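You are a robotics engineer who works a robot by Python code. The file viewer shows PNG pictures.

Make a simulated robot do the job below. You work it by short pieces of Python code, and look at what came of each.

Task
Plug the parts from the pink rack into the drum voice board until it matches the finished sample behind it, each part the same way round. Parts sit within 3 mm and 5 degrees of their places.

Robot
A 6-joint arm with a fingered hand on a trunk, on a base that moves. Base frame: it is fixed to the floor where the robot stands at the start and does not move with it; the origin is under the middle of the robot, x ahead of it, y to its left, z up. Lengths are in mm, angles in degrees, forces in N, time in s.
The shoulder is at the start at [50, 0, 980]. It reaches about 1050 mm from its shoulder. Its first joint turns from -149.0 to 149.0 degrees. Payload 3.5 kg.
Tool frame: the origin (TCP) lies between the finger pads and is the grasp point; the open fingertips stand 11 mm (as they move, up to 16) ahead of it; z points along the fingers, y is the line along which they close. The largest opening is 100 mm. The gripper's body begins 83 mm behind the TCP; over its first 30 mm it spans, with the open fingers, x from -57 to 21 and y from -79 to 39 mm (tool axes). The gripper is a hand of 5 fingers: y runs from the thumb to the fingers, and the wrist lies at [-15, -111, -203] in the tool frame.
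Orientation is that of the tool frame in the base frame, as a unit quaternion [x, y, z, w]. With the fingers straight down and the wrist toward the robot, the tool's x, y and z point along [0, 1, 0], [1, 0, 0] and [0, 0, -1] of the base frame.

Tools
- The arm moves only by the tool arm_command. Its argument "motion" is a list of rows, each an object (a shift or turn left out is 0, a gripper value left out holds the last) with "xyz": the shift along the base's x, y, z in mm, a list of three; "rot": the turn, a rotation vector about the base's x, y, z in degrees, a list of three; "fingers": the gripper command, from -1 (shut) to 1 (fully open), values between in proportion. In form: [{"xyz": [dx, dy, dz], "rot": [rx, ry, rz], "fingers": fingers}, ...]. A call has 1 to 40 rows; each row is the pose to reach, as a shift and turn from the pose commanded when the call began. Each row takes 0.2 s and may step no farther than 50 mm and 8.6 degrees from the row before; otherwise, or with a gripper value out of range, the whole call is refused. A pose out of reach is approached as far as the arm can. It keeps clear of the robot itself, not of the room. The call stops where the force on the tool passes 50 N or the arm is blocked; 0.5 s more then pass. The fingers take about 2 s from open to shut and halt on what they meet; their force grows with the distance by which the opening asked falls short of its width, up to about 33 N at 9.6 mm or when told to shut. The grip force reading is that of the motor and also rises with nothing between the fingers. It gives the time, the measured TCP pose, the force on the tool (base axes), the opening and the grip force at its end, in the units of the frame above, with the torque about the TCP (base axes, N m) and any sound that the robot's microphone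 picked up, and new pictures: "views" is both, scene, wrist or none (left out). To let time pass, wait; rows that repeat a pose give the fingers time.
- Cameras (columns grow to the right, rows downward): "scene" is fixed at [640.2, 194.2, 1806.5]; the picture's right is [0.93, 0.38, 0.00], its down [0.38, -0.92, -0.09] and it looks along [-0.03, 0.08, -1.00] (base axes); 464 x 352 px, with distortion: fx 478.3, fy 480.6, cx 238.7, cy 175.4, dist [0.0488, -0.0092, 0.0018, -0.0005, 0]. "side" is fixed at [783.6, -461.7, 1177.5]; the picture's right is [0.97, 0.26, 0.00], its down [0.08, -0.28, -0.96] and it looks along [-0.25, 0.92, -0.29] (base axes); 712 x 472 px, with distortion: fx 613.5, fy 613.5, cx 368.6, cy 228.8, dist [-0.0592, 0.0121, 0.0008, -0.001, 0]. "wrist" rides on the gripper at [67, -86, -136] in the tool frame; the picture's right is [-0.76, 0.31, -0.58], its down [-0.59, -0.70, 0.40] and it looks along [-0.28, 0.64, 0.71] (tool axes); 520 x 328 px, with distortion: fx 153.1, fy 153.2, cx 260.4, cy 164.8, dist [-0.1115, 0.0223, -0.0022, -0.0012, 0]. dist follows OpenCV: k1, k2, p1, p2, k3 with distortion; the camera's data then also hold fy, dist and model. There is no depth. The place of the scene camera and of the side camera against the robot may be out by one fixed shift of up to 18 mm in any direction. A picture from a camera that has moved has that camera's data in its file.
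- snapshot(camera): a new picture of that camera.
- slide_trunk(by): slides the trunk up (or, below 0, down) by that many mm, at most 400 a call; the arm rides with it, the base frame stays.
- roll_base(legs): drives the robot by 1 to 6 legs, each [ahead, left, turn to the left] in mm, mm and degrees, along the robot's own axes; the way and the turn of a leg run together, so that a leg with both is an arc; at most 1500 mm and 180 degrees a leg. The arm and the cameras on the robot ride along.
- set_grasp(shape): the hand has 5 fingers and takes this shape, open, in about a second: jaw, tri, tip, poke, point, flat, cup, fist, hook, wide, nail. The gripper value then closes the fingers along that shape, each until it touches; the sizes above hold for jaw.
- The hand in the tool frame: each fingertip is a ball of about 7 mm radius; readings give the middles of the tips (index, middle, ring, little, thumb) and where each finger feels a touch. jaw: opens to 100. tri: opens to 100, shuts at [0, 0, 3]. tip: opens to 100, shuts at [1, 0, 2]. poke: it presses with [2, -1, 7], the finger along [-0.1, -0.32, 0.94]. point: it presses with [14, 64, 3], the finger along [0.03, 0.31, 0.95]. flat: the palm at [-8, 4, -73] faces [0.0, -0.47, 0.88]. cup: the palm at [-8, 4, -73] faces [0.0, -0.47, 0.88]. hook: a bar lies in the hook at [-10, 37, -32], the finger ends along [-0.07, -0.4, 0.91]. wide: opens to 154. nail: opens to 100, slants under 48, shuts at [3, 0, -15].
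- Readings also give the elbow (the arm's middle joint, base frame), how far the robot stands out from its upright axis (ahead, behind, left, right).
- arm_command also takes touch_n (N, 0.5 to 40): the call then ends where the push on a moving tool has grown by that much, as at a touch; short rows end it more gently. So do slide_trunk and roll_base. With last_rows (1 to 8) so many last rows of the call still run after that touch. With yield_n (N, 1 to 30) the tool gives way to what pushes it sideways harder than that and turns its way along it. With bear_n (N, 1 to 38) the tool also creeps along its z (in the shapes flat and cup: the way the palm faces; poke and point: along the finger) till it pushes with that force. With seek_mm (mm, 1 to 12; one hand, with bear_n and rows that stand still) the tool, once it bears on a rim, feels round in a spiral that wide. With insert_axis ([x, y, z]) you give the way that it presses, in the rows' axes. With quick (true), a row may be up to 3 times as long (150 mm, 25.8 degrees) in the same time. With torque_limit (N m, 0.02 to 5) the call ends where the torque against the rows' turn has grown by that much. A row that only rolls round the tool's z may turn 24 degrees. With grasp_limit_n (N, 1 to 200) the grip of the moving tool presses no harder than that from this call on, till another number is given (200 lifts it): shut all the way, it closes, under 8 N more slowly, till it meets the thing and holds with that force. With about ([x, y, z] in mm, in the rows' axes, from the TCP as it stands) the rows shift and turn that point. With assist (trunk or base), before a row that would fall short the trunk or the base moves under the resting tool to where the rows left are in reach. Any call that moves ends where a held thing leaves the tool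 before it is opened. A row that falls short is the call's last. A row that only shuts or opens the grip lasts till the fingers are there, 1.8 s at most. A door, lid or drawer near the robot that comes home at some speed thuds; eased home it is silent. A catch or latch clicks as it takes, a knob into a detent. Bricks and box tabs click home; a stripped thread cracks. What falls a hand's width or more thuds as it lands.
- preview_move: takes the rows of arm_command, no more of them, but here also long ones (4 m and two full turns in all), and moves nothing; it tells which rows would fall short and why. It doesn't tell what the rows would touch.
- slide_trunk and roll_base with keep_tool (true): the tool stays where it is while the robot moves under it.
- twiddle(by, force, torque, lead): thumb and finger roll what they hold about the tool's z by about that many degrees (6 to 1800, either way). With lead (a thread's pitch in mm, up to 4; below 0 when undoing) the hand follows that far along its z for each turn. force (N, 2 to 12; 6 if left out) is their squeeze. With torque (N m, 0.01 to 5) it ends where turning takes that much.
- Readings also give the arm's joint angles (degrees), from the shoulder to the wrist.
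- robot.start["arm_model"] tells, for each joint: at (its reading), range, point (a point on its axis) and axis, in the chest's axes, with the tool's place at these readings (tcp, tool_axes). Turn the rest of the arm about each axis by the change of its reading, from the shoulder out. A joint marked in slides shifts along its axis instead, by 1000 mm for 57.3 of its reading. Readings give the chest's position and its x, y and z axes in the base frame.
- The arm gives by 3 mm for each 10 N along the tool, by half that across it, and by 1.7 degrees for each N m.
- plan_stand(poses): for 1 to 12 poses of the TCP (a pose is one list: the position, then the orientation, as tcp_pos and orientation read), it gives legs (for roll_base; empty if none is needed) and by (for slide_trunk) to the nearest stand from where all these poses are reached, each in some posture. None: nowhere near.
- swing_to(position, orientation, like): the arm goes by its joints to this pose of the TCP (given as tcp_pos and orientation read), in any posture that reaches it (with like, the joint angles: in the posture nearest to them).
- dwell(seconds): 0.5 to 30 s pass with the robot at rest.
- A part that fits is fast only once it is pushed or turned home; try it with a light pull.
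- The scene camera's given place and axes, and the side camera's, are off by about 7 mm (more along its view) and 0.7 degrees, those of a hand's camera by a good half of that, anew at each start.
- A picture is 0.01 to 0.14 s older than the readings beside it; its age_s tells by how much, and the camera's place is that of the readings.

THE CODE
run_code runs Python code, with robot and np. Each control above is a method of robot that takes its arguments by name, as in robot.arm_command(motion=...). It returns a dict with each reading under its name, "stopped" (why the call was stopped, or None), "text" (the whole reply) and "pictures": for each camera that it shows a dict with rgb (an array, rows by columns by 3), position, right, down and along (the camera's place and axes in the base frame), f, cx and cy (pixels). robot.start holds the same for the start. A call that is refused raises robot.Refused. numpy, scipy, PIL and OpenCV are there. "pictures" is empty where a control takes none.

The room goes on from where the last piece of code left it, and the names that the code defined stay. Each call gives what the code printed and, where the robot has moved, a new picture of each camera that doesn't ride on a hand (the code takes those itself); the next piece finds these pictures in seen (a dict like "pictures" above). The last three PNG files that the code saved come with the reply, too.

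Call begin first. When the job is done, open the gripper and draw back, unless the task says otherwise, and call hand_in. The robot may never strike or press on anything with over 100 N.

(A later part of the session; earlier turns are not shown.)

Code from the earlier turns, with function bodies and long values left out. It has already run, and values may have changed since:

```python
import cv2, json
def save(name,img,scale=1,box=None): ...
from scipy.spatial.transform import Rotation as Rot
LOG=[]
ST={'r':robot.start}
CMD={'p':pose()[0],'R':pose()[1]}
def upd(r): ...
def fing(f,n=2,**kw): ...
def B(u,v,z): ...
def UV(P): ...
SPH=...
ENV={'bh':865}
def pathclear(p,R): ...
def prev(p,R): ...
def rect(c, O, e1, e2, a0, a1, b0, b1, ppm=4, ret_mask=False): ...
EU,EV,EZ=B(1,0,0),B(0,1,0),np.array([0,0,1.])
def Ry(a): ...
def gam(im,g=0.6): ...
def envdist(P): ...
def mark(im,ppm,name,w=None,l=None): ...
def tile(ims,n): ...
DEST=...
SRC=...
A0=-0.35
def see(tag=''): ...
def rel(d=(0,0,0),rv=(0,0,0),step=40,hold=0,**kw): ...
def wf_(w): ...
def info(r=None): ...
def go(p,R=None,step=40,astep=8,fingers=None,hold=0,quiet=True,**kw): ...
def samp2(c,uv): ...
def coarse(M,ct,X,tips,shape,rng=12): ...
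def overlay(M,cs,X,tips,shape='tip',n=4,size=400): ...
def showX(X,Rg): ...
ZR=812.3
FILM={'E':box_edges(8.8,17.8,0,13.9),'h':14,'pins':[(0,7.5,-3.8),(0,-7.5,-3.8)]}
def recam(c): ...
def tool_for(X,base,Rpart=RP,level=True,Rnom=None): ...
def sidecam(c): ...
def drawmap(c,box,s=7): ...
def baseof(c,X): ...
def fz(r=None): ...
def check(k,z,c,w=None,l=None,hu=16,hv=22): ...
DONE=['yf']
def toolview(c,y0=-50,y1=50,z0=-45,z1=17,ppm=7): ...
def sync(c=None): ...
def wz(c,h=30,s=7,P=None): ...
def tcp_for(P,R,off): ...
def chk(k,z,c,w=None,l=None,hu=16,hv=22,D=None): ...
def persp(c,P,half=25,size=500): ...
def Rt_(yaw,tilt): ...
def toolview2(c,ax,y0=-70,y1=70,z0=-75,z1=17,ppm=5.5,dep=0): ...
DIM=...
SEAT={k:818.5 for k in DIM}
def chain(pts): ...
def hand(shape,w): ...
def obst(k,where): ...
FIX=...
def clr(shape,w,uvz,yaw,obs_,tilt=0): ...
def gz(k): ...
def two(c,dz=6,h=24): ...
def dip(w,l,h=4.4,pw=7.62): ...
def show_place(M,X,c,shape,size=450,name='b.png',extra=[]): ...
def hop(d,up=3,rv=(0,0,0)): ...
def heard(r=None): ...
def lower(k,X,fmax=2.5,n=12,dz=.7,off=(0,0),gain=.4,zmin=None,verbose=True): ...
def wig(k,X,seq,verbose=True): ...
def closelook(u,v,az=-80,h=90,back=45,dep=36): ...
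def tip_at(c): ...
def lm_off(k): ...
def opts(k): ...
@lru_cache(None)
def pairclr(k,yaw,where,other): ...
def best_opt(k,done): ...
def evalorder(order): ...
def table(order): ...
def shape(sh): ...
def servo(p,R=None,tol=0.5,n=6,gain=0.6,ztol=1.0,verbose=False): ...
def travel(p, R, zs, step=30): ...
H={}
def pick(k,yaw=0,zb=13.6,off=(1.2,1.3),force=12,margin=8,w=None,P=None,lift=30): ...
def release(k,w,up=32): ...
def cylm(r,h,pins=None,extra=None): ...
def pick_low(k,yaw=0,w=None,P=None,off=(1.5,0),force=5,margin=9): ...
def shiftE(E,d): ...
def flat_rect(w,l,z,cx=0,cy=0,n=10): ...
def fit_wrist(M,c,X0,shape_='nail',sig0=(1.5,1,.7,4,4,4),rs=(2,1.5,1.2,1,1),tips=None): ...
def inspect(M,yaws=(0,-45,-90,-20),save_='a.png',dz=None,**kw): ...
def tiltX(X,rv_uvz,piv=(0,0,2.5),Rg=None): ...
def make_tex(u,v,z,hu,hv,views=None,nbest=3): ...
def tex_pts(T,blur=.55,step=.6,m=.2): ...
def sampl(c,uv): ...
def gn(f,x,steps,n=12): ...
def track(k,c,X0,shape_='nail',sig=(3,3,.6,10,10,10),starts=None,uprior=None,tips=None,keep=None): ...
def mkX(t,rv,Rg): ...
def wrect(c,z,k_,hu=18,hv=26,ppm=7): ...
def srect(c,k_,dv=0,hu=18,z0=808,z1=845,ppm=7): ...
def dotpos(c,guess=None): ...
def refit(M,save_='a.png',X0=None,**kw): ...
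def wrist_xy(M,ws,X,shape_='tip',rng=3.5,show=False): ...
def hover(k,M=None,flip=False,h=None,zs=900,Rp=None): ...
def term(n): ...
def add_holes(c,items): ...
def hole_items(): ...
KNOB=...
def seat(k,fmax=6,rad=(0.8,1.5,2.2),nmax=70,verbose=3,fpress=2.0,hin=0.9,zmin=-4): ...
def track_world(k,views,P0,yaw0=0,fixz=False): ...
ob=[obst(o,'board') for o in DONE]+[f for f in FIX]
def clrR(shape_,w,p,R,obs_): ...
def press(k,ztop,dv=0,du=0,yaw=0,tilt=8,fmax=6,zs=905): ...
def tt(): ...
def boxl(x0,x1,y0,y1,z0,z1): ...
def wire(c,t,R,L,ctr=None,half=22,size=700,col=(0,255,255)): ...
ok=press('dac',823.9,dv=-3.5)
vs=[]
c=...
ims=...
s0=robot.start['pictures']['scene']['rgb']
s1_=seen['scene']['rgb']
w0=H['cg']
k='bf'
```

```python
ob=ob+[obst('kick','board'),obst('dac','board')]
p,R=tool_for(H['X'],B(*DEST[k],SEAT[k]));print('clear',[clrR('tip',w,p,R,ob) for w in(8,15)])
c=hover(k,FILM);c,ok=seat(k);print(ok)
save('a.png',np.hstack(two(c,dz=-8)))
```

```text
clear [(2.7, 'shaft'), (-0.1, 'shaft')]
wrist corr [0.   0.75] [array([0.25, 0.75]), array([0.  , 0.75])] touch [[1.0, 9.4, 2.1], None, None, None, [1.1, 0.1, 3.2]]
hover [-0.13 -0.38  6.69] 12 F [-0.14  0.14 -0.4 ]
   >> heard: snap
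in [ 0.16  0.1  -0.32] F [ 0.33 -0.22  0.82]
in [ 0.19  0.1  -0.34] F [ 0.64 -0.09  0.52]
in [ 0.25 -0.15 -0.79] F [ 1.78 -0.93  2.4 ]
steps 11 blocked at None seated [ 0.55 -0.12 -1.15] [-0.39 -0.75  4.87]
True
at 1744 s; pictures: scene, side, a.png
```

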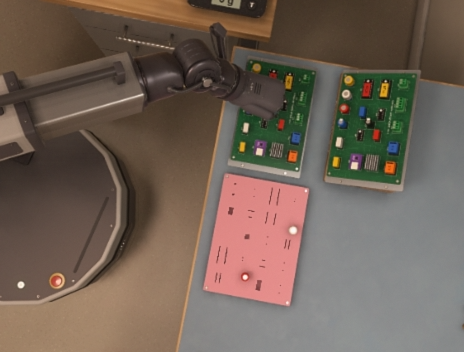

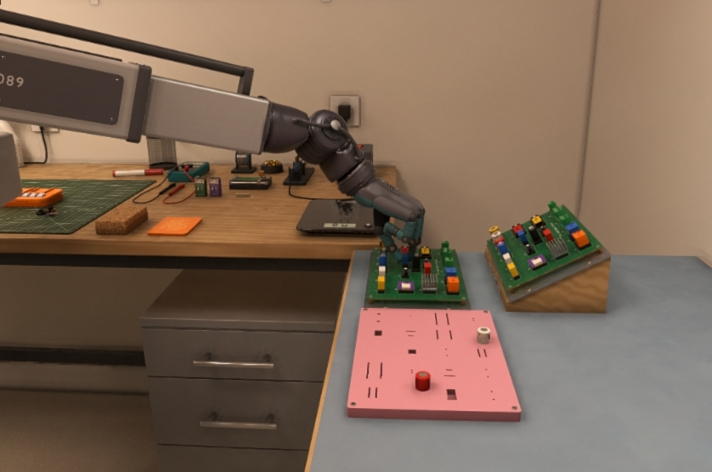

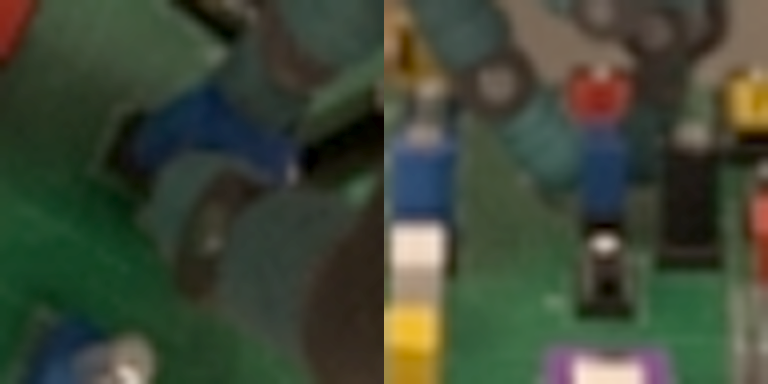

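```python
release(k,14,34)
c=see();save('b.png',wrect(c,832.5,'bf',hu=22,hv=22,ppm=10))
k='wk';pick(k,zb=13.8,off=(0.6,1.0));inspect(KNOB,sig0=(2,2,2,8,8,.01))
```

```text
>> heard: pop
t 1746.9 p [687.24 319.49 834.4 ] F [ 0.35 -1.2   0.6 ] w 15.3 gf 9.9 tips [0.3, 16.2, 2.5] [1.4, -2.9, 0.9] ['touch: [[0.7, 10.6, 3.1], -, -, -, [1.2, 2.0, 2.4]]', 'heard: pop'] stopped in row 4: the force on the tool changed by as much as was asked; the commanded pose now lies on the row's line, as far along as the tool got
at [ 0.19  0.5  -0.26] 13
t 1763.1 p [785.85  69.09 825.6 ] F [-0.43 -0.11 -0.3 ] w 19.4 gf 0.1 tips [0.3, 23.5, 4.2] [-0.8, -7.9, 3.2] ['mean force: [0.02, 0.07, -0.22]'] 
lift F [-0.12  0.22 -0.09]
t 1767.2 p [783.37  69.93 862.1 ] F [0.4  0.43 0.  ] w 12.5 gf 12.0 tips [-0.2, 18.9, 3.6] [0.0, -4.7, 1.4] ['touch: [[-0.2, 16.6, 0.9], -, -, -, [0.1, 0.4, 2.0]]'] 
base in tool [ 0.1   0.83 13.52] tilt (u,v,z as held upright) [-0.14 -0.11 -0.03]
base in tool [-1.77  0.63 13.66] tilt (u,v,z as held upright) [-10.91  -1.82  -0.02]
sd [0.34 0.28 0.21 0.52 0.75 0.01] view shifts 0.408539718939424
at 1781 s; pictures: scene, side, b.png, a.png
```

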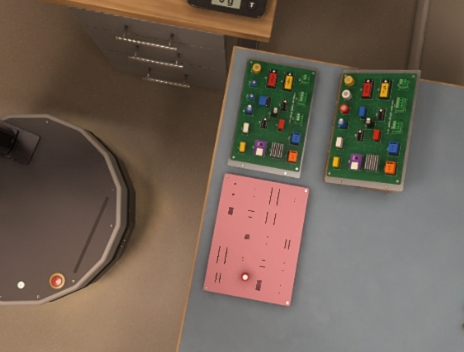

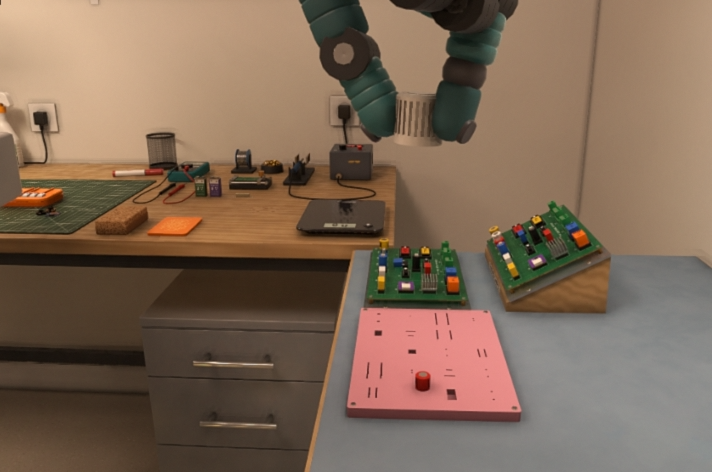

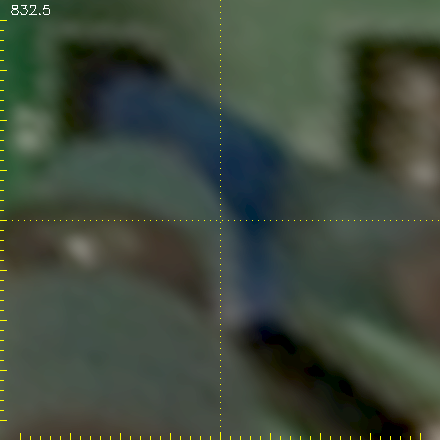

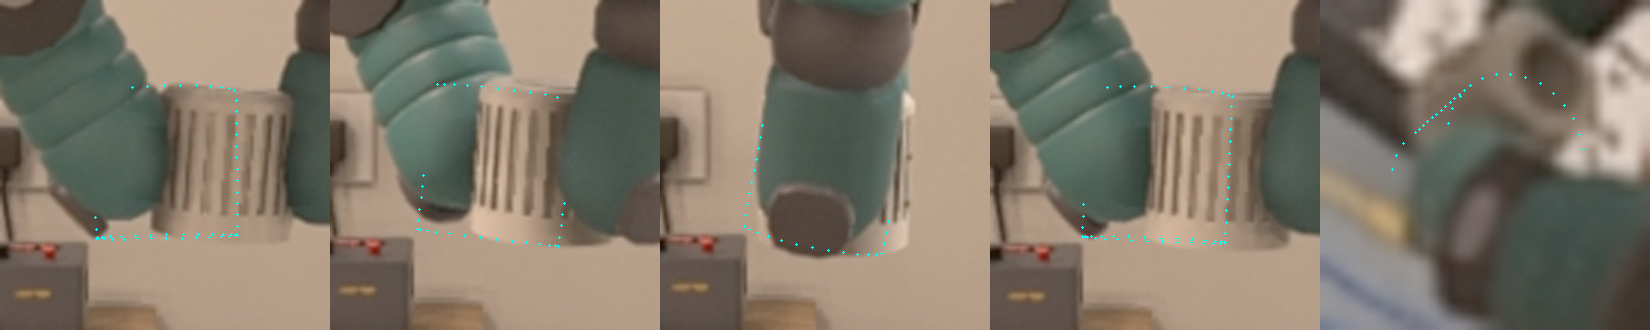

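```python
DONE.remove('bf')
go(B(690,-100,1000),Ry(A0),step=30,astep=7)
vs=[]
for P,yaw in((B(730,250,900),0),(B(690,270,900),-70)):
    go(P+[0,0,40],Ry(A0+yaw),step=25,astep=7);go(P,Ry(A0+yaw),step=15,hold=2);c=see();vs.append(c);print(c['nobs'],tt())
s_=sidecam(c)
save('a.png',np.hstack([persp(c,B(694,322,822),45,640) for c in vs]))
for i,l in enumerate(LOG[-400:]): pass
print(type(LOG[-1]),len(LOG))
```

```text
24 (17.6, 12.4, [[0.0, 15.0, 1.4], [0.4, -1.0, 2.3]], None)
16 (16.6, 11.9, [[-0.8, 14.2, 1.8], [-0.2, -1.0, 1.9]], None)
Traceback (most recent call last):
  File "code128", line 9, in <module>
    print(type(LOG[-1]),len(LOG))
               ~~~^^^^
IndexError: list index out of range
at 1793 s; pictures: scene, side, a.png
```

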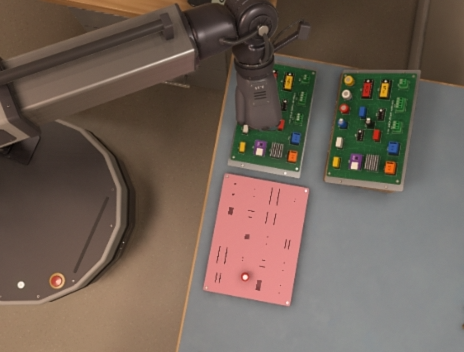

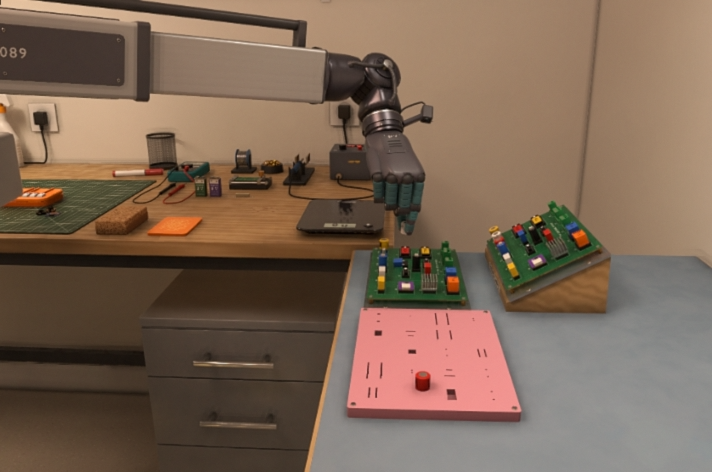

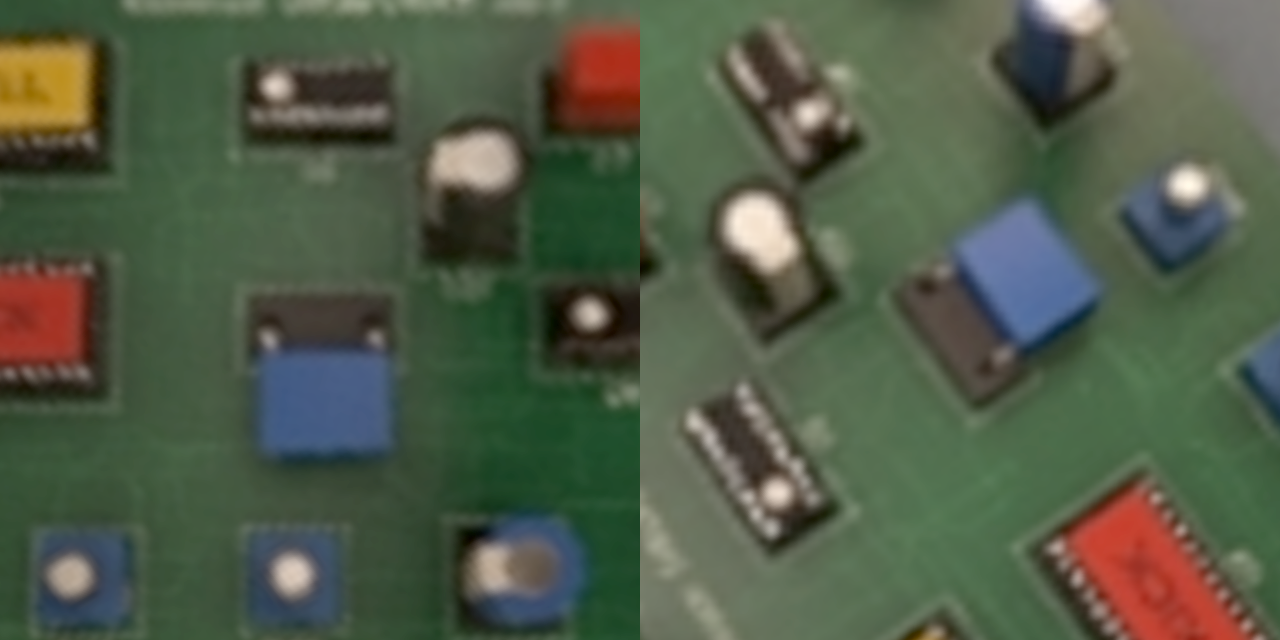

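```python
VB=vs
def free():
    r=ST['r'];return not any(r.get('touch') or []) and r['gripper_force']<1.5
def open_free(w,wmax,dw=3):
    while True:
        r=fing(wf_(w),n=4);print('open',w,tt(),r['fingertips'][0],r['fingertips'][4],fz(),heard())
        if free(): return True
        if w>=wmax: return False
        w=min(w+dw,wmax)
def release(k,w,up=32,wmax=None):
    if fz()[2]>2: rel([0,0,min(fz()[2]*.25,1.5)],hold=1)
    assert open_free(w,w+6 if wmax is None else wmax),'fingers not free'
    r=rel([0,0,5],step=1,touch_n=2.5);assert not r['stopped'] and not heard(),(r['stopped'],heard())
    r=rel([0,0,up-5],step=3,touch_n=4);info();assert not r['stopped'] and not heard()
    if k and k not in DONE: DONE.append(k)
go(np.r_[CMD['p'][:2],920],step=15);go(B(775,120,900),Ry(A0),step=25,astep=7,hold=1);print(tt())
go(B(775,120,836),step=8,hold=1);c=see();sync(c);print(UV(c['p']),tt())
for i in range(18):
    r=rel([0,0,-.8],hold=2 if i<8 else 3)
    if fz()[2]>1.5: break
c=see();print(UV(c['p']),fz(),tt());save('a.png',np.hstack(two(c,dz=-8)))
```

```text
(16.1, 12.0, [[0.8, 15.1, 2.2], [2.4, -0.9, 1.6]], None)
[776.33 120.55 835.42] (16.1, 12.1, [[0.6, 15.1, 1.6], [1.7, -1.1, 2.0]], None)
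[776.09 120.98 824.17] [-0.39 -0.03  2.29] (16.0, 11.6, [[1.0, 13.9, 1.5], [1.5, -3.0, 3.4]], None)
at 1810 s; pictures: scene, side, a.png
```

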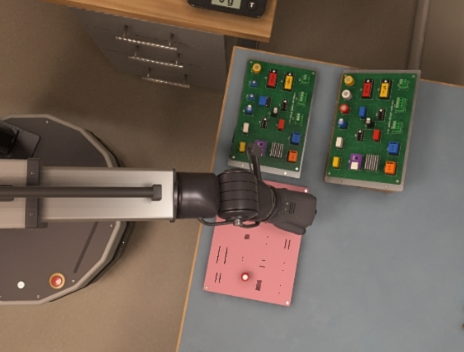

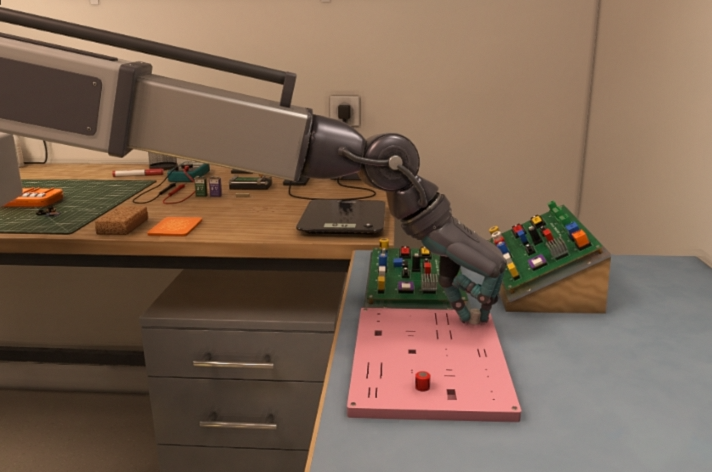

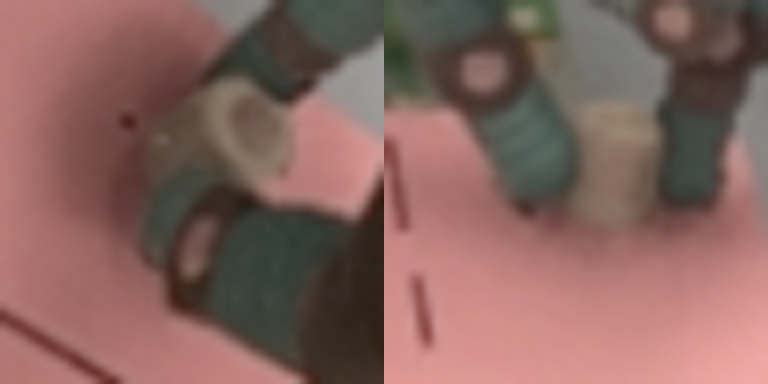

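```python
release(None,26,34,wmax=40)
for w in(40,24,14,24):
    r=fing(wf_(w),n=3);print(w,r['gripper_width'],r['fingertips'][0],r['fingertips'][4],r['time_s'])
c=see();save('b.png',mark(gam(rect(c,B(782,121,ZR+16),EU,EV,-20,20,-20,20,8),.7),8,''))
print(ENV); print(SPH)
```

```text
open 26 (13.7, 0.0, [[2.6, 10.8, 2.9], [3.5, -10.8, 8.6]], None) [0.8, 17.5, 4.2] [1.9, -11.9, 3.0] [ 0.09 -0.09  0.65] 
open 29 (26.6, 0.0, [[2.9, -26.9, 13.2]], None) [0.2, 22.5, 3.8] [-0.4, -24.4, 3.6] [-0.19  0.    1.29] 
open 32 (27.9, 0.0, [[4.2, -28.2, 12.6]], None) [0.2, 23.1, 4.0] [-0.4, -24.4, 3.6] [ 0.03 -0.18  0.68] 
open 35 (29.9, 0.0, [], None) [0.2, 24.2, 3.7] [0.1, -26.2, 2.7] [0.06 0.05 0.29] 
t 1826.2 p [775.23 122.65 858.  ] F [-0.13 -0.59 -0.1 ] w 29.9 gf 0.1 tips [0.2, 24.2, 3.7] [0.1, -26.2, 2.7] [] 
40 31.6 [-0.6, 27.2, 4.5] [-0.4, -27.7, 2.9] 1831.7
24 25.4 [-0.4, 19.5, 4.8] [0.3, -19.9, 3.0] 1833.2
14 14.9 [0.4, 13.6, 3.3] [-0.2, -15.0, 2.7] 1834.5
24 21.4 [0.1, 18.8, 3.8] [0.8, -19.3, 3.3] 1835.5
{'bh': 842}
[((0, 12, 3), 8), ((0, -12, 3), 8), ((0, -28, -20), 11), ((0, -38, -50), 14), ((-5, -35, -80), 20), ((3, 16, -25), 10), ((6, 22, -50), 11), ((8, 25, -75), 14), ((-10, 22, -28), 11), ((-27, 24, -32), 11), ((-42, 20, -42), 11), ((-45, 20, -75), 14), ((-20, 0, -90), 40), ((-15, -30, -105), 42), ((-15, -60, -140), 45), ((-15, -85, -170), 50), ((-15, -111, -203), 65), ((67, -86, -136), 28)]
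at 1835 s; pictures: scene, side, b.png
```

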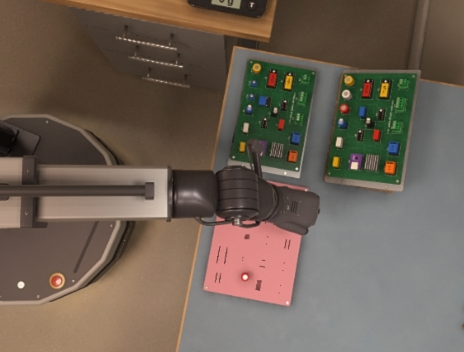

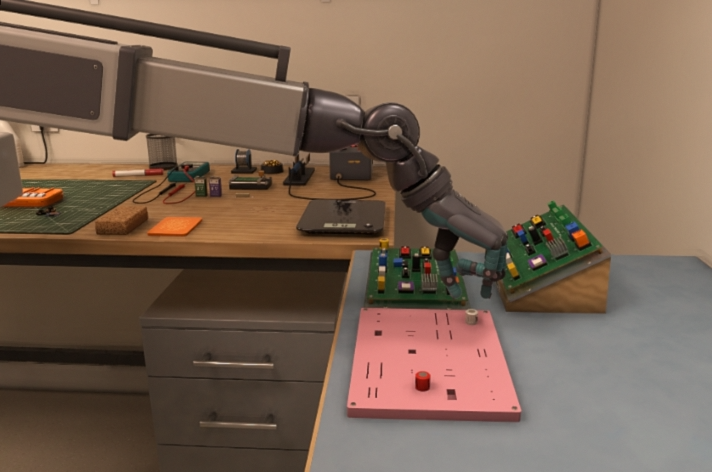

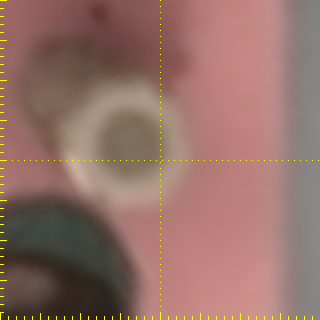

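```python
SRC['wk']=(778.0,122.7)
go(np.r_[CMD['p'][:2],905],step=15);fing(wf_(27),n=3)
go(B(700,300,900),Ry(A0+90),step=25,astep=7,hold=2);c3=see();print(c3['nobs'])
go(B(690,320,870),Ry(A0+90),step=10,hold=2);c4=see();print(c4['nobs'])
ims=[mark(gam(rect(c,B(681,321,823.5),EU,EV,-20,20,-20,20,9),.7),9,'823.5') for c in VB+[c3,c4]]
save('a.png',np.hstack(ims)); print(FIX); print([UV(c['position']) for c in VB+[c3,c4]])
```

```text
15
12
[(658.65, 326.0, 830.5, 6, 6, True, 'shaft'), (658.8, 354.9, 830.5, 6, 6, True, 'shaft'), (659.0, 383.9, 830.5, 6, 6, True, 'shaft'), (658.65, 326.0, 821, 13, 13, False, 'pot'), (658.8, 354.9, 821, 13, 13, False, 'pot'), (659.0, 383.9, 821, 13, 13, False, 'pot'), (762.85, 381.45, 821.5, 15, 15.2, False, 'J'), (762.35, 297.55, 821.5, 15, 20.3, False, 'J'), (762.55, 340.5, 821.5, 15, 25.3, False, 'J')]
[array([ 646.5 ,  322.56, 1032.54]), array([ 730.02,  372.69, 1032.68]), array([ 627.82,  217.72, 1032.25]), array([ 617.18,  236.29, 1003.14])]
at 1842 s; pictures: scene, side, a.png
```

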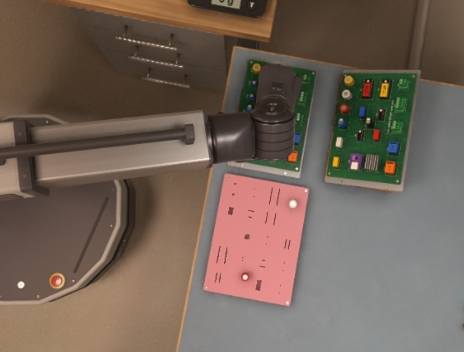

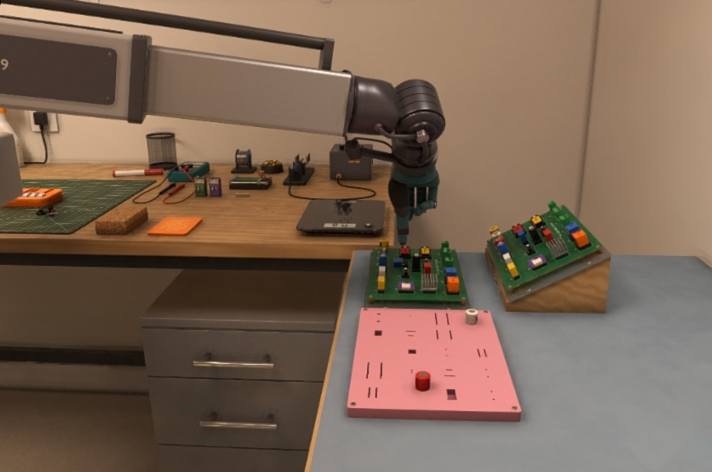

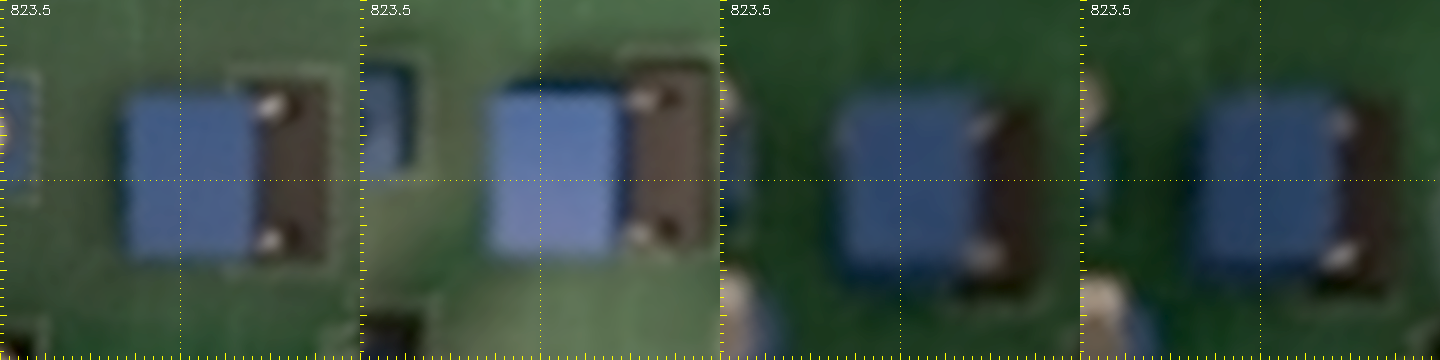

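```python
ob2=[o for o in ob]+[(694.25,321.75,818.5,11,21,False,'C6')]
R=Ry(A0+90);P=B(682.0,321.4,814.5);p=tcp_for(P,R,[.5,.3,11.9])
print([clrR('tip',w,p,R,ob2) for w in(27,18)],ST['r']['fingertips'][0],ST['r']['fingertips'][4])
go(p+[0,0,16],R,step=6,hold=2);c=servo(p+[0,0,15],R,tol=.5,n=4)
r=go(CMD['p']-[0,0,10],step=1.5,touch_n=2.5);print(r['stopped'],tt());assert not r['stopped']
c=servo(p+[0,0,4.5],R,tol=.5,n=3)
for i in range(11):
    r=rel([0,0,-.7],hold=3)
    if fz()[2]>1.0 or any(r.get('touch') or []): break
c=see();print('down',UV(c['p']-p),fz(),tt());save('a.png',np.hstack(two(c,dz=-6)))
```

```text
[(4.5, 'ic_a'), (1.9, 'C6')] [-0.2, 20.6, 3.9] [0.7, -21.0, 3.2]
None (24.6, 0.1, [], None)
down [-0.6  -0.42 -0.45] [ 0.13 -0.15  0.86] (24.6, 0.1, [[3.9, -23.8, 12.3]], None)
at 1854 s; pictures: scene, side, a.png
```

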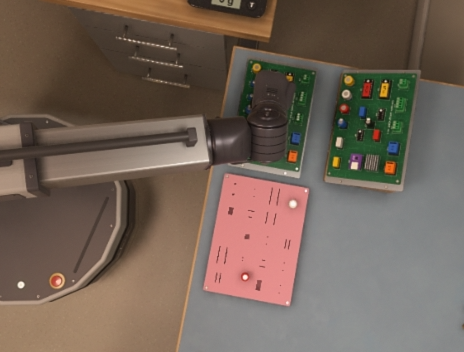

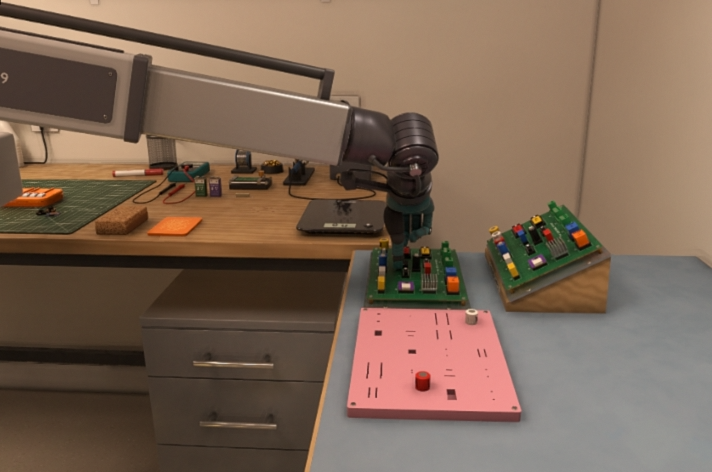

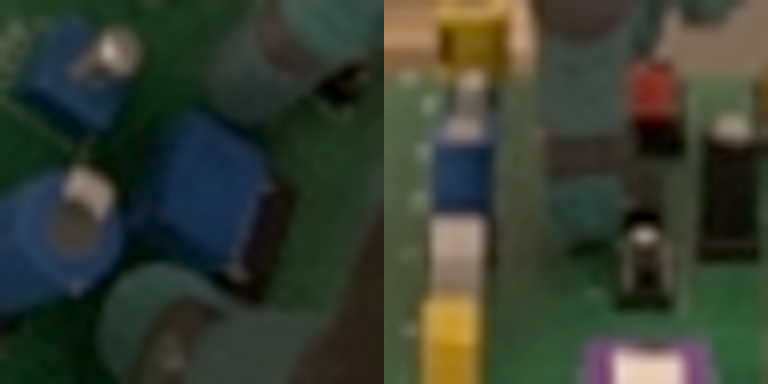

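```python
def shut(force,n=3):
    for i in range(4):
        r=fing(-1,n=n,grasp_limit_n=force);print('shut',tt(),r['fingertips'][0],r['fingertips'][4],fz())
        if r['gripper_force']>force*.7: return True
    return False
rel(B(.4,.3,.3),hold=2)
assert shut(8)
c=see();cg=c;print(UV(c['p']-p));ims=two(c,dz=-6)
for i in range(3):
    r=rel([0,0,1.5],hold=3);print(fz(),tt(),heard())
    if r['stopped']: break
for i in range(2):
    r=upd(robot.dwell(seconds=3));print('dwell',tt())
c=see();print(UV(c['p']-p));ims+=two(c,dz=-6)
save('a.png',np.hstack([ims[0],ims[2],ims[3]]))
```

```text
shut (11.5, 3.2, [[2.3, -11.1, 12.8]], None) [-0.5, 23.9, 3.8] [-0.6, -8.8, 3.8] [-0.03 -0.79  2.11]
shut (11.4, 8.0, [[-0.2, 12.5, 4.3], [0.5, -5.7, 5.8]], None) [0.8, 18.1, 3.8] [0.1, -10.5, 2.9] [ 0.35 -0.26  2.5 ]
[ 0.11 -0.27  0.11]
[-0.26 -0.05  0.27] (10.7, 8.6, [[-0.1, 13.2, 4.0], [-0.9, -5.1, 4.6]], None) 
[-0.43  0.14 -0.19] (10.8, 7.5, [[0.6, 13.5, 3.8], [0.1, -4.2, 3.6]], None) 
[-0.26  0.03 -0.25] (10.8, 8.3, [[0.0, 12.4, 4.1], [-0.4, -5.1, 3.9]], None) 
dwell (11.0, 8.6, [[-0.1, 13.9, 3.7], [0.2, -4.0, 4.0]], None)
dwell (11.3, 8.3, [[0.3, 13.7, 4.4], [0.6, -3.7, 4.8]], None)
[ 0.01 -0.18  4.17]
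at 1866 s; pictures: scene, side, a.png
```

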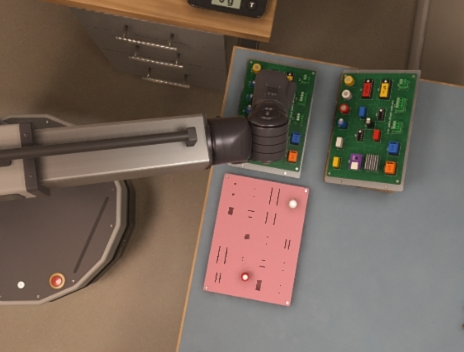

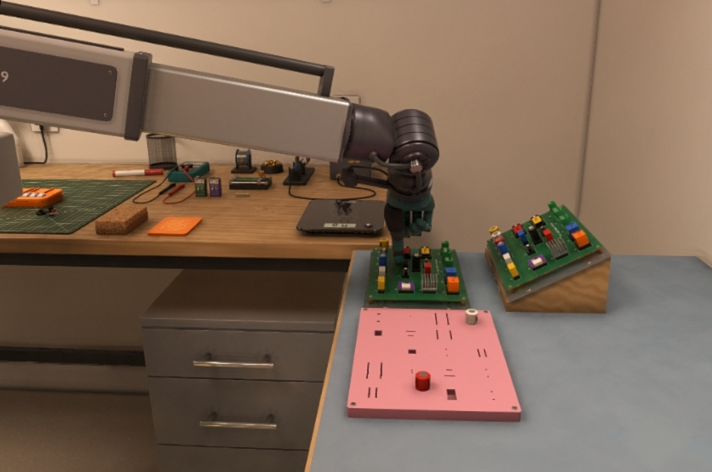

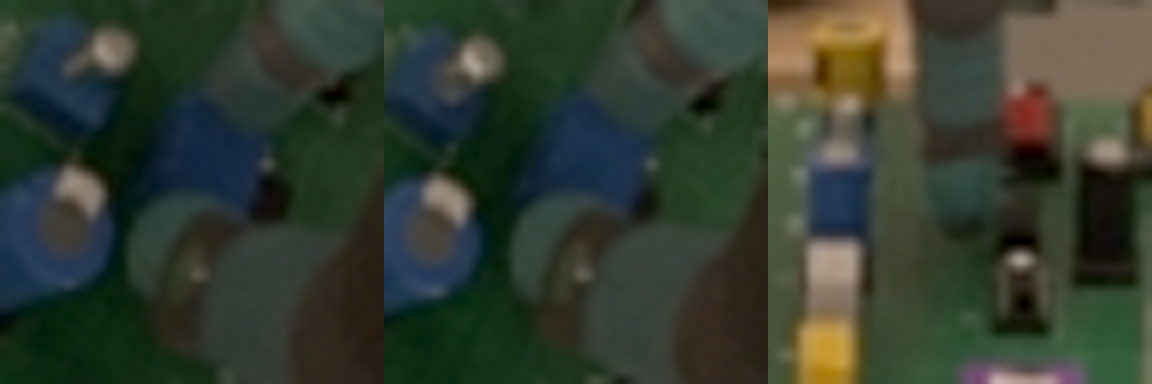

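```python
r=go(np.r_[CMD['p'][:2],858],step=3,touch_n=4);print(tt());assert not r['stopped']
r=go(B(700,150,858),step=12);assert not r['stopped']
r=go(B(718,42,842),step=12,hold=1);print(tt());assert not r['stopped']
r=go(B(718,42,829),step=4,hold=1);c=see();print(UV(c['p']),c['nobs'])
for i in range(12):
    r=rel([0,0,-.7],hold=3)
    if fz()[2]>.9: break
c=see();print(UV(c['p']),fz(),tt());ims=two(c,dz=-6)
release(None,28,30,wmax=40)
c=see();c5=c
save('a.png',np.hstack(ims));save('b.png',mark(gam(rect(c,B(718,46,ZR+9),EU,EV,-20,20,-20,20,10),.7),10,''))
```

```text
(11.3, 7.8, [[-0.9, 14.1, 4.3], [0.4, -4.0, 3.9]], None)
(11.5, 7.8, [[-0.8, 13.8, 4.4], [-0.1, -3.9, 3.7]], None)
[717.29  41.8  828.48] 10
[717.09  42.2  824.91] [0.27 0.22 1.81] (11.1, 7.9, [[0.5, 13.0, 4.6], [-0.4, -5.1, 4.5]], None)
open 28 (27.6, 0.1, [], None) [0.2, 20.5, 3.4] [0.6, -21.6, 2.9] [0.19 0.23 0.6 ] 
t 1888.4 p [717.3   41.66 854.1 ] F [ 0.1  -0.02  0.1 ] w 27.6 gf 0.0 tips [0.2, 20.5, 3.4] [0.6, -21.6, 2.9] []
at 1888 s; pictures: scene, side, a.png, b.png
```

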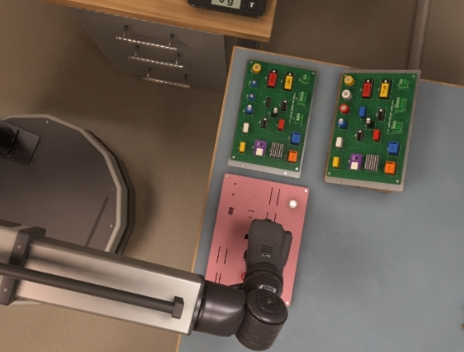

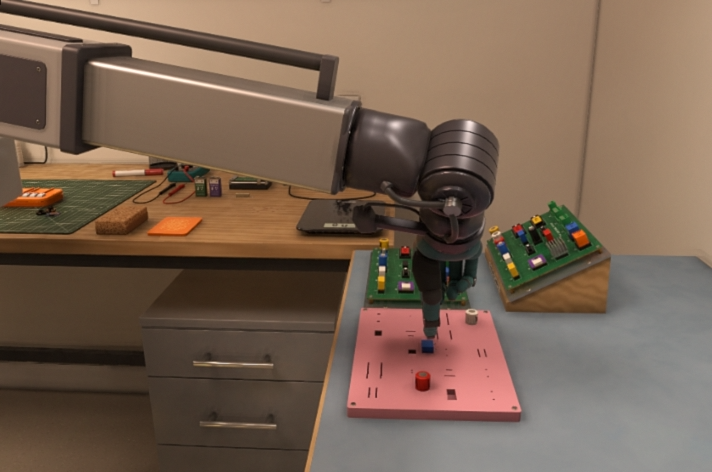

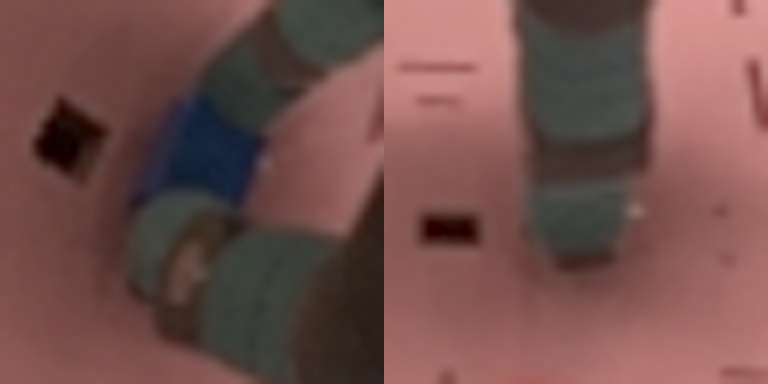

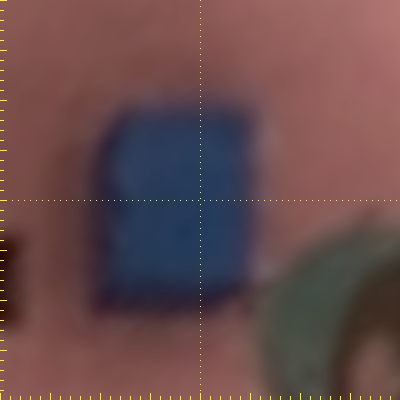

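```python
def Rr(rho): return Ry(A0+90)*Rot.from_rotvec([0,rho,0],degrees=True)
TB=np.array([0.3,0.,3.6])   # middle between the ball centres in the tool frame
for rho,P in((-50,B(714,46.4,ZR+8.5)),(-45,B(714,46.4,ZR+8.5)),(38,B(663,-2.8,ZR+10)),(42,B(663,-2.8,ZR+10))):
    R=Rr(rho);p=P-R.apply(TB);print(rho,prev(p,R)[:160].replace('\n',' | '))
    print('   ',[(c_,round(UV(p+R.apply(c_))[2]-rad-ZR,1),UV(p+R.apply(c_))[:2].round()) for c_,rad in SPH if UV(p+R.apply(c_))[2]-rad-ZR<22])
    print('   ',clrR('tip',24,p,R,[(778,122.7,ZR+16,16,16,True,'wk'),(708.1,-36.1,ZR+16,16,16,True,'rk')]))
print(robot.start['arm_model']);print(ST['r']['joints'] if 'joints' in ST['r'] else ST['r'].keys())
```

```text
-50 every row is in reach | fingertips at the last pose, as now bent (base frame): [[683.0, 216.0, 821.0], [667.0, 180.0, 852.0], [671.0, 175.0, 868.0], [671.0, 176.0
    [((0, 12, 3), np.float64(1.1), array([714.,  58.])), ((0, -12, 3), np.float64(1.1), array([714.,  34.])), ((0, -28, -20), np.float64(12.9), array([696.,  19.])), ((3, 16, -25), np.float64(14.8), array([690.,  63.])), ((67, -86, -136), np.float64(19.1), array([564., -39.]))]
    (33.3, 'rk')
-45 every row is in reach | fingertips at the last pose, as now bent (base frame): [[682.0, 216.0, 821.0], [670.0, 181.0, 854.0], [675.0, 176.0, 869.0], [676.0, 177.0
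    [((0, 12, 3), np.float64(1.1), array([714.,  58.])), ((0, -12, 3), np.float64(1.1), array([714.,  34.])), ((0, -28, -20), np.float64(14.4), array([697.,  19.])), ((3, 16, -25), np.float64(16.8), array([692.,  63.]))]
    (33.3, 'rk')
38 would fall short: row 2, 3, 4, 5 (row 2: the arm would meet the robot's body; short by 5.0 mm and 2.0 degrees; no clear posture reaches the last pose from here;
    [((0, 12, 3), np.float64(2.3), array([664.,   9.])), ((0, -12, 3), np.float64(2.3), array([664., -15.])), ((0, -28, -20), np.float64(17.4), array([678., -31.])), ((-10, 22, -28), np.float64(17.6), array([691.,  19.])), ((-27, 24, -32), np.float64(10.2), array([707.,  21.])), ((-42, 20, -42), np.float64(8.9), array([725.,  17.]))]
    (8.0, 'rk')
42 would fall short: row 3, 4, 5, 6 (row 3: the arm would meet the robot's body; short by 14.0 mm and 8.0 degrees; no clear posture reaches the last pose from here
    [((0, 12, 3), np.float64(2.2), array([664.,   9.])), ((0, -12, 3), np.float64(2.2), array([664., -15.])), ((0, -28, -20), np.float64(16.3), array([679., -31.])), ((-10, 22, -28), np.float64(15.6), array([692.,  19.])), ((-27, 24, -32), np.float64(7.2), array([707.,  21.])), ((-42, 20, -42), np.float64(4.6), array([725.,  17.]))]
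    (5.6, 'rk')
{'at': [-77.49, 117.64, 0.0, 8.03, -37.37, -104.76, 63.48], 'range': [[-147.0, 147.0], [38.0, 138.0], [0.0, 0.0], [0.0, 19.0], [-164.0, 164.0], [-115.0, 115.0], [-172.0, 172.0]], 'point': [[51.3, -1.6, -129.8], [51.5, -1.8, 0.2], [120.8, 309.2, 167.7], [151.7, 447.7, 242.3], [151.7, 447.7, 242.3], [171.0, 534.0, 288.8], [210.0, 534.2, 236.8]], 'axis': [[-0.0015, 0.0019, -1.0], [0.9763, -0.2166, -0.0019], [0.0, 0.0, 0.0], [0.1926, 0.864, 0.4652], [0.1926, 0.864, 0.4652], [0.7157, -0.4481, 0.5358], [0.6001, 0.0021, -0.7999]], 'slides': [False, False, False, True, False, False, False], 'tcp': [281.7, 549.6, 85.6], 'tool_axes': [[0.0001, 1.0, 0.0027], [1.0, -0.0001, -0.0021], [-0.0021, 0.0027, -1.0]]}
dict_keys(['stopped', 'text', 'time_s', 'tcp_pos', 'orientation', 'wrist_force', 'moment', 'gripper_width', 'gripper_force', 'shape', 'fingertips', 'joint angles', 'elbow', "joints allow a turn about the tool's z of", 'trunk travel left (down, up)', 'robot x, y, heading', 'stands out', 'chest position', 'chest axes', 'pictures'])
at 1888 s; pictures: scene, side
```

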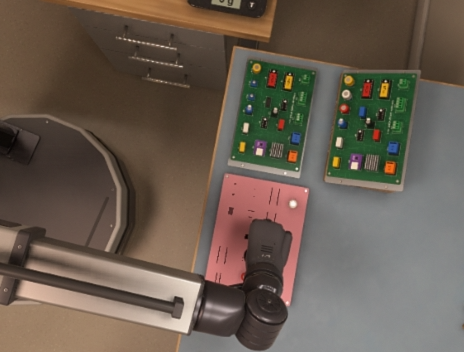

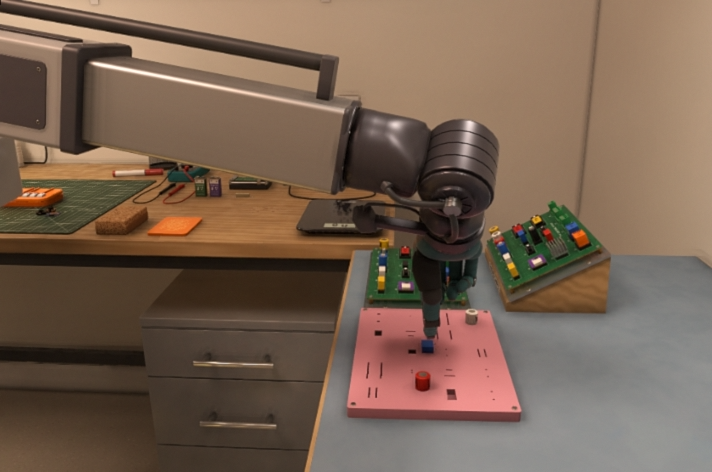

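```python
for rho,P in [(r_,B(714,46.4,ZR+8.5)) for r_ in(-58,-62,-66)]+[(r_,B(663,-2.8,ZR+10)) for r_ in(20,24,28,32)]+[(r_,B(731.4,86.7,ZR+10)) for r_ in(24,28,32)]:
    R=Rr(rho);p=P-R.apply(TB);print(rho,UV(P),prev(p,R)[:130].replace('\n',' | '))
    S=[(c_,round(float(min(v for k_,v in envdist(p+R.apply(c_)).items() if k_!='rack')-rad),1)) for c_,rad in SPH[2:]]
    print('    ',min(S,key=lambda a:a[1]),UV(p+R.apply(SPH[-1][0])).round())
```

```text
-58 [714.   46.4 820.8] every row is in reach | fingertips at the last pose, as now bent (base frame): [[682.0, 216.0, 821.0], [663.0, 180.0, 849.0], [665.0
     ((0, -28, -20), 19.6) [560. -39. 838.]
-62 [714.   46.4 820.8] every row is in reach | fingertips at the last pose, as now bent (base frame): [[682.0, 216.0, 821.0], [661.0, 179.0, 847.0], [662.0
     ((67, -86, -136), 15.6) [559. -39. 827.]
-66 [714.   46.4 820.8] would fall short: row 9 (row 9: joint 6 at its end (1 is at the shoulder); short by 4.0 mm and 7.0 degrees; another posture of the
     ((67, -86, -136), 10.7) [559. -39. 817.]
20 [663.   -2.8 822.3] would fall short: row 3 (row 3: the arm would meet the robot's body; short by 22.0 mm and 6.0 degrees; no clear posture reaches th
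     ((0, -28, -20), 30.4) [648. -89. 976.]
24 [663.   -2.8 822.3] would fall short: row 3, 4 (row 3: the arm would meet the robot's body; short by 14.0 mm and 5.0 degrees; no clear posture reaches
     ((0, -28, -20), 29.7) [658. -89. 977.]
28 [663.   -2.8 822.3] would fall short: row 3, 4 (row 3: the arm would meet the robot's body; short by 21.0 mm and 8.0 degrees; no clear posture reaches
     ((-27, 24, -32), 26.9) [669. -89. 977.]
32 [663.   -2.8 822.3] would fall short: row 2, 3, 4 (row 2: the arm would meet the robot's body; short by 7.0 mm and 3.0 degrees; no clear posture reach
     ((-27, 24, -32), 24.0) [680. -89. 976.]
24 [731.4  86.7 822.3] would fall short: row 3, 4 (row 3: the arm would meet the robot's body; short by 13.0 mm and 5.0 degrees; no clear posture reaches
     ((0, -28, -20), 29.7) [727.   1. 977.]
28 [731.4  86.7 822.3] would fall short: row 3, 4 (row 3: the arm would meet the robot's body; short by 17.0 mm and 8.0 degrees; no clear posture reaches
     ((-27, 24, -32), 26.9) [738.   1. 977.]
32 [731.4  86.7 822.3] would fall short: row 2, 3, 4 (row 2: the arm would meet the robot's body; short by 6.0 mm and 4.0 degrees; no clear posture reach
     ((-27, 24, -32), 24.0) [748.   1. 976.]
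at 1888 s; pictures: scene, side
```

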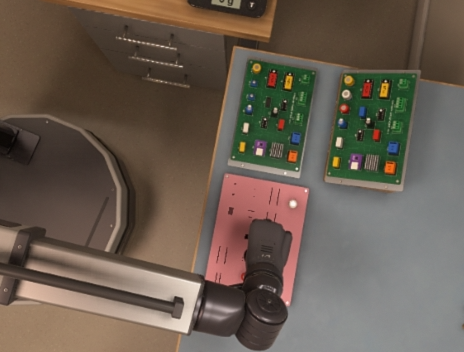

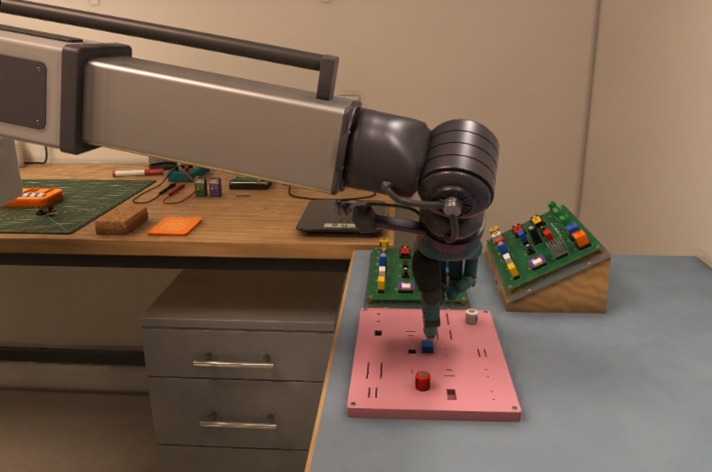

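```python
def Rr(rho,yaw=90): return Ry(A0+yaw)*Rot.from_rotvec([0,rho,0],degrees=True)
obr=[(778,122.7,ZR+16,16,16,True,'wk'),(708.1,-36.1,ZR+16,16,16,True,'rk')]
R2=Rr(38,0);p2=B(655.4,-2.8,ZR+10)-R2.apply(TB);print(prev(p2,R2)[:100],clrR('tip',26,p2,R2,obr))
R=Rr(-52);P=B(714.0,46.4,ZR+8.5);p=P-R.apply(TB)
go(p+[0,0,45],Rr(0),step=8);print(pathclear(p+[0,0,45],R));go(p+[0,0,45],R,astep=4,hold=2);c=see();print(c['nobs'],UV(c['p']-p));sync(c)
go(p+[0,0,14],R,step=4,hold=2,touch_n=4);c=servo(p+[0,0,13],R,tol=.5,n=4);print(c['nobs'],UV(c['p']-p),tt())
save('a.png',np.hstack(two(c,dz=-12,h=30)));save('b.png',c['rgb'],2)
```

```text
every row is in reach
fingertips at the last pose, as now bent (base frame): [[660.0, 140.0, 822.0], (9.0, 'rk')
(np.float64(19.3), 'rack', (0, -12, 3))
3 [-0.45  0.48 44.88]
0 [-0.34  0.76 12.75] (27.6, 0.2, [], None)
at 1897 s; pictures: scene, side, a.png, b.png
```

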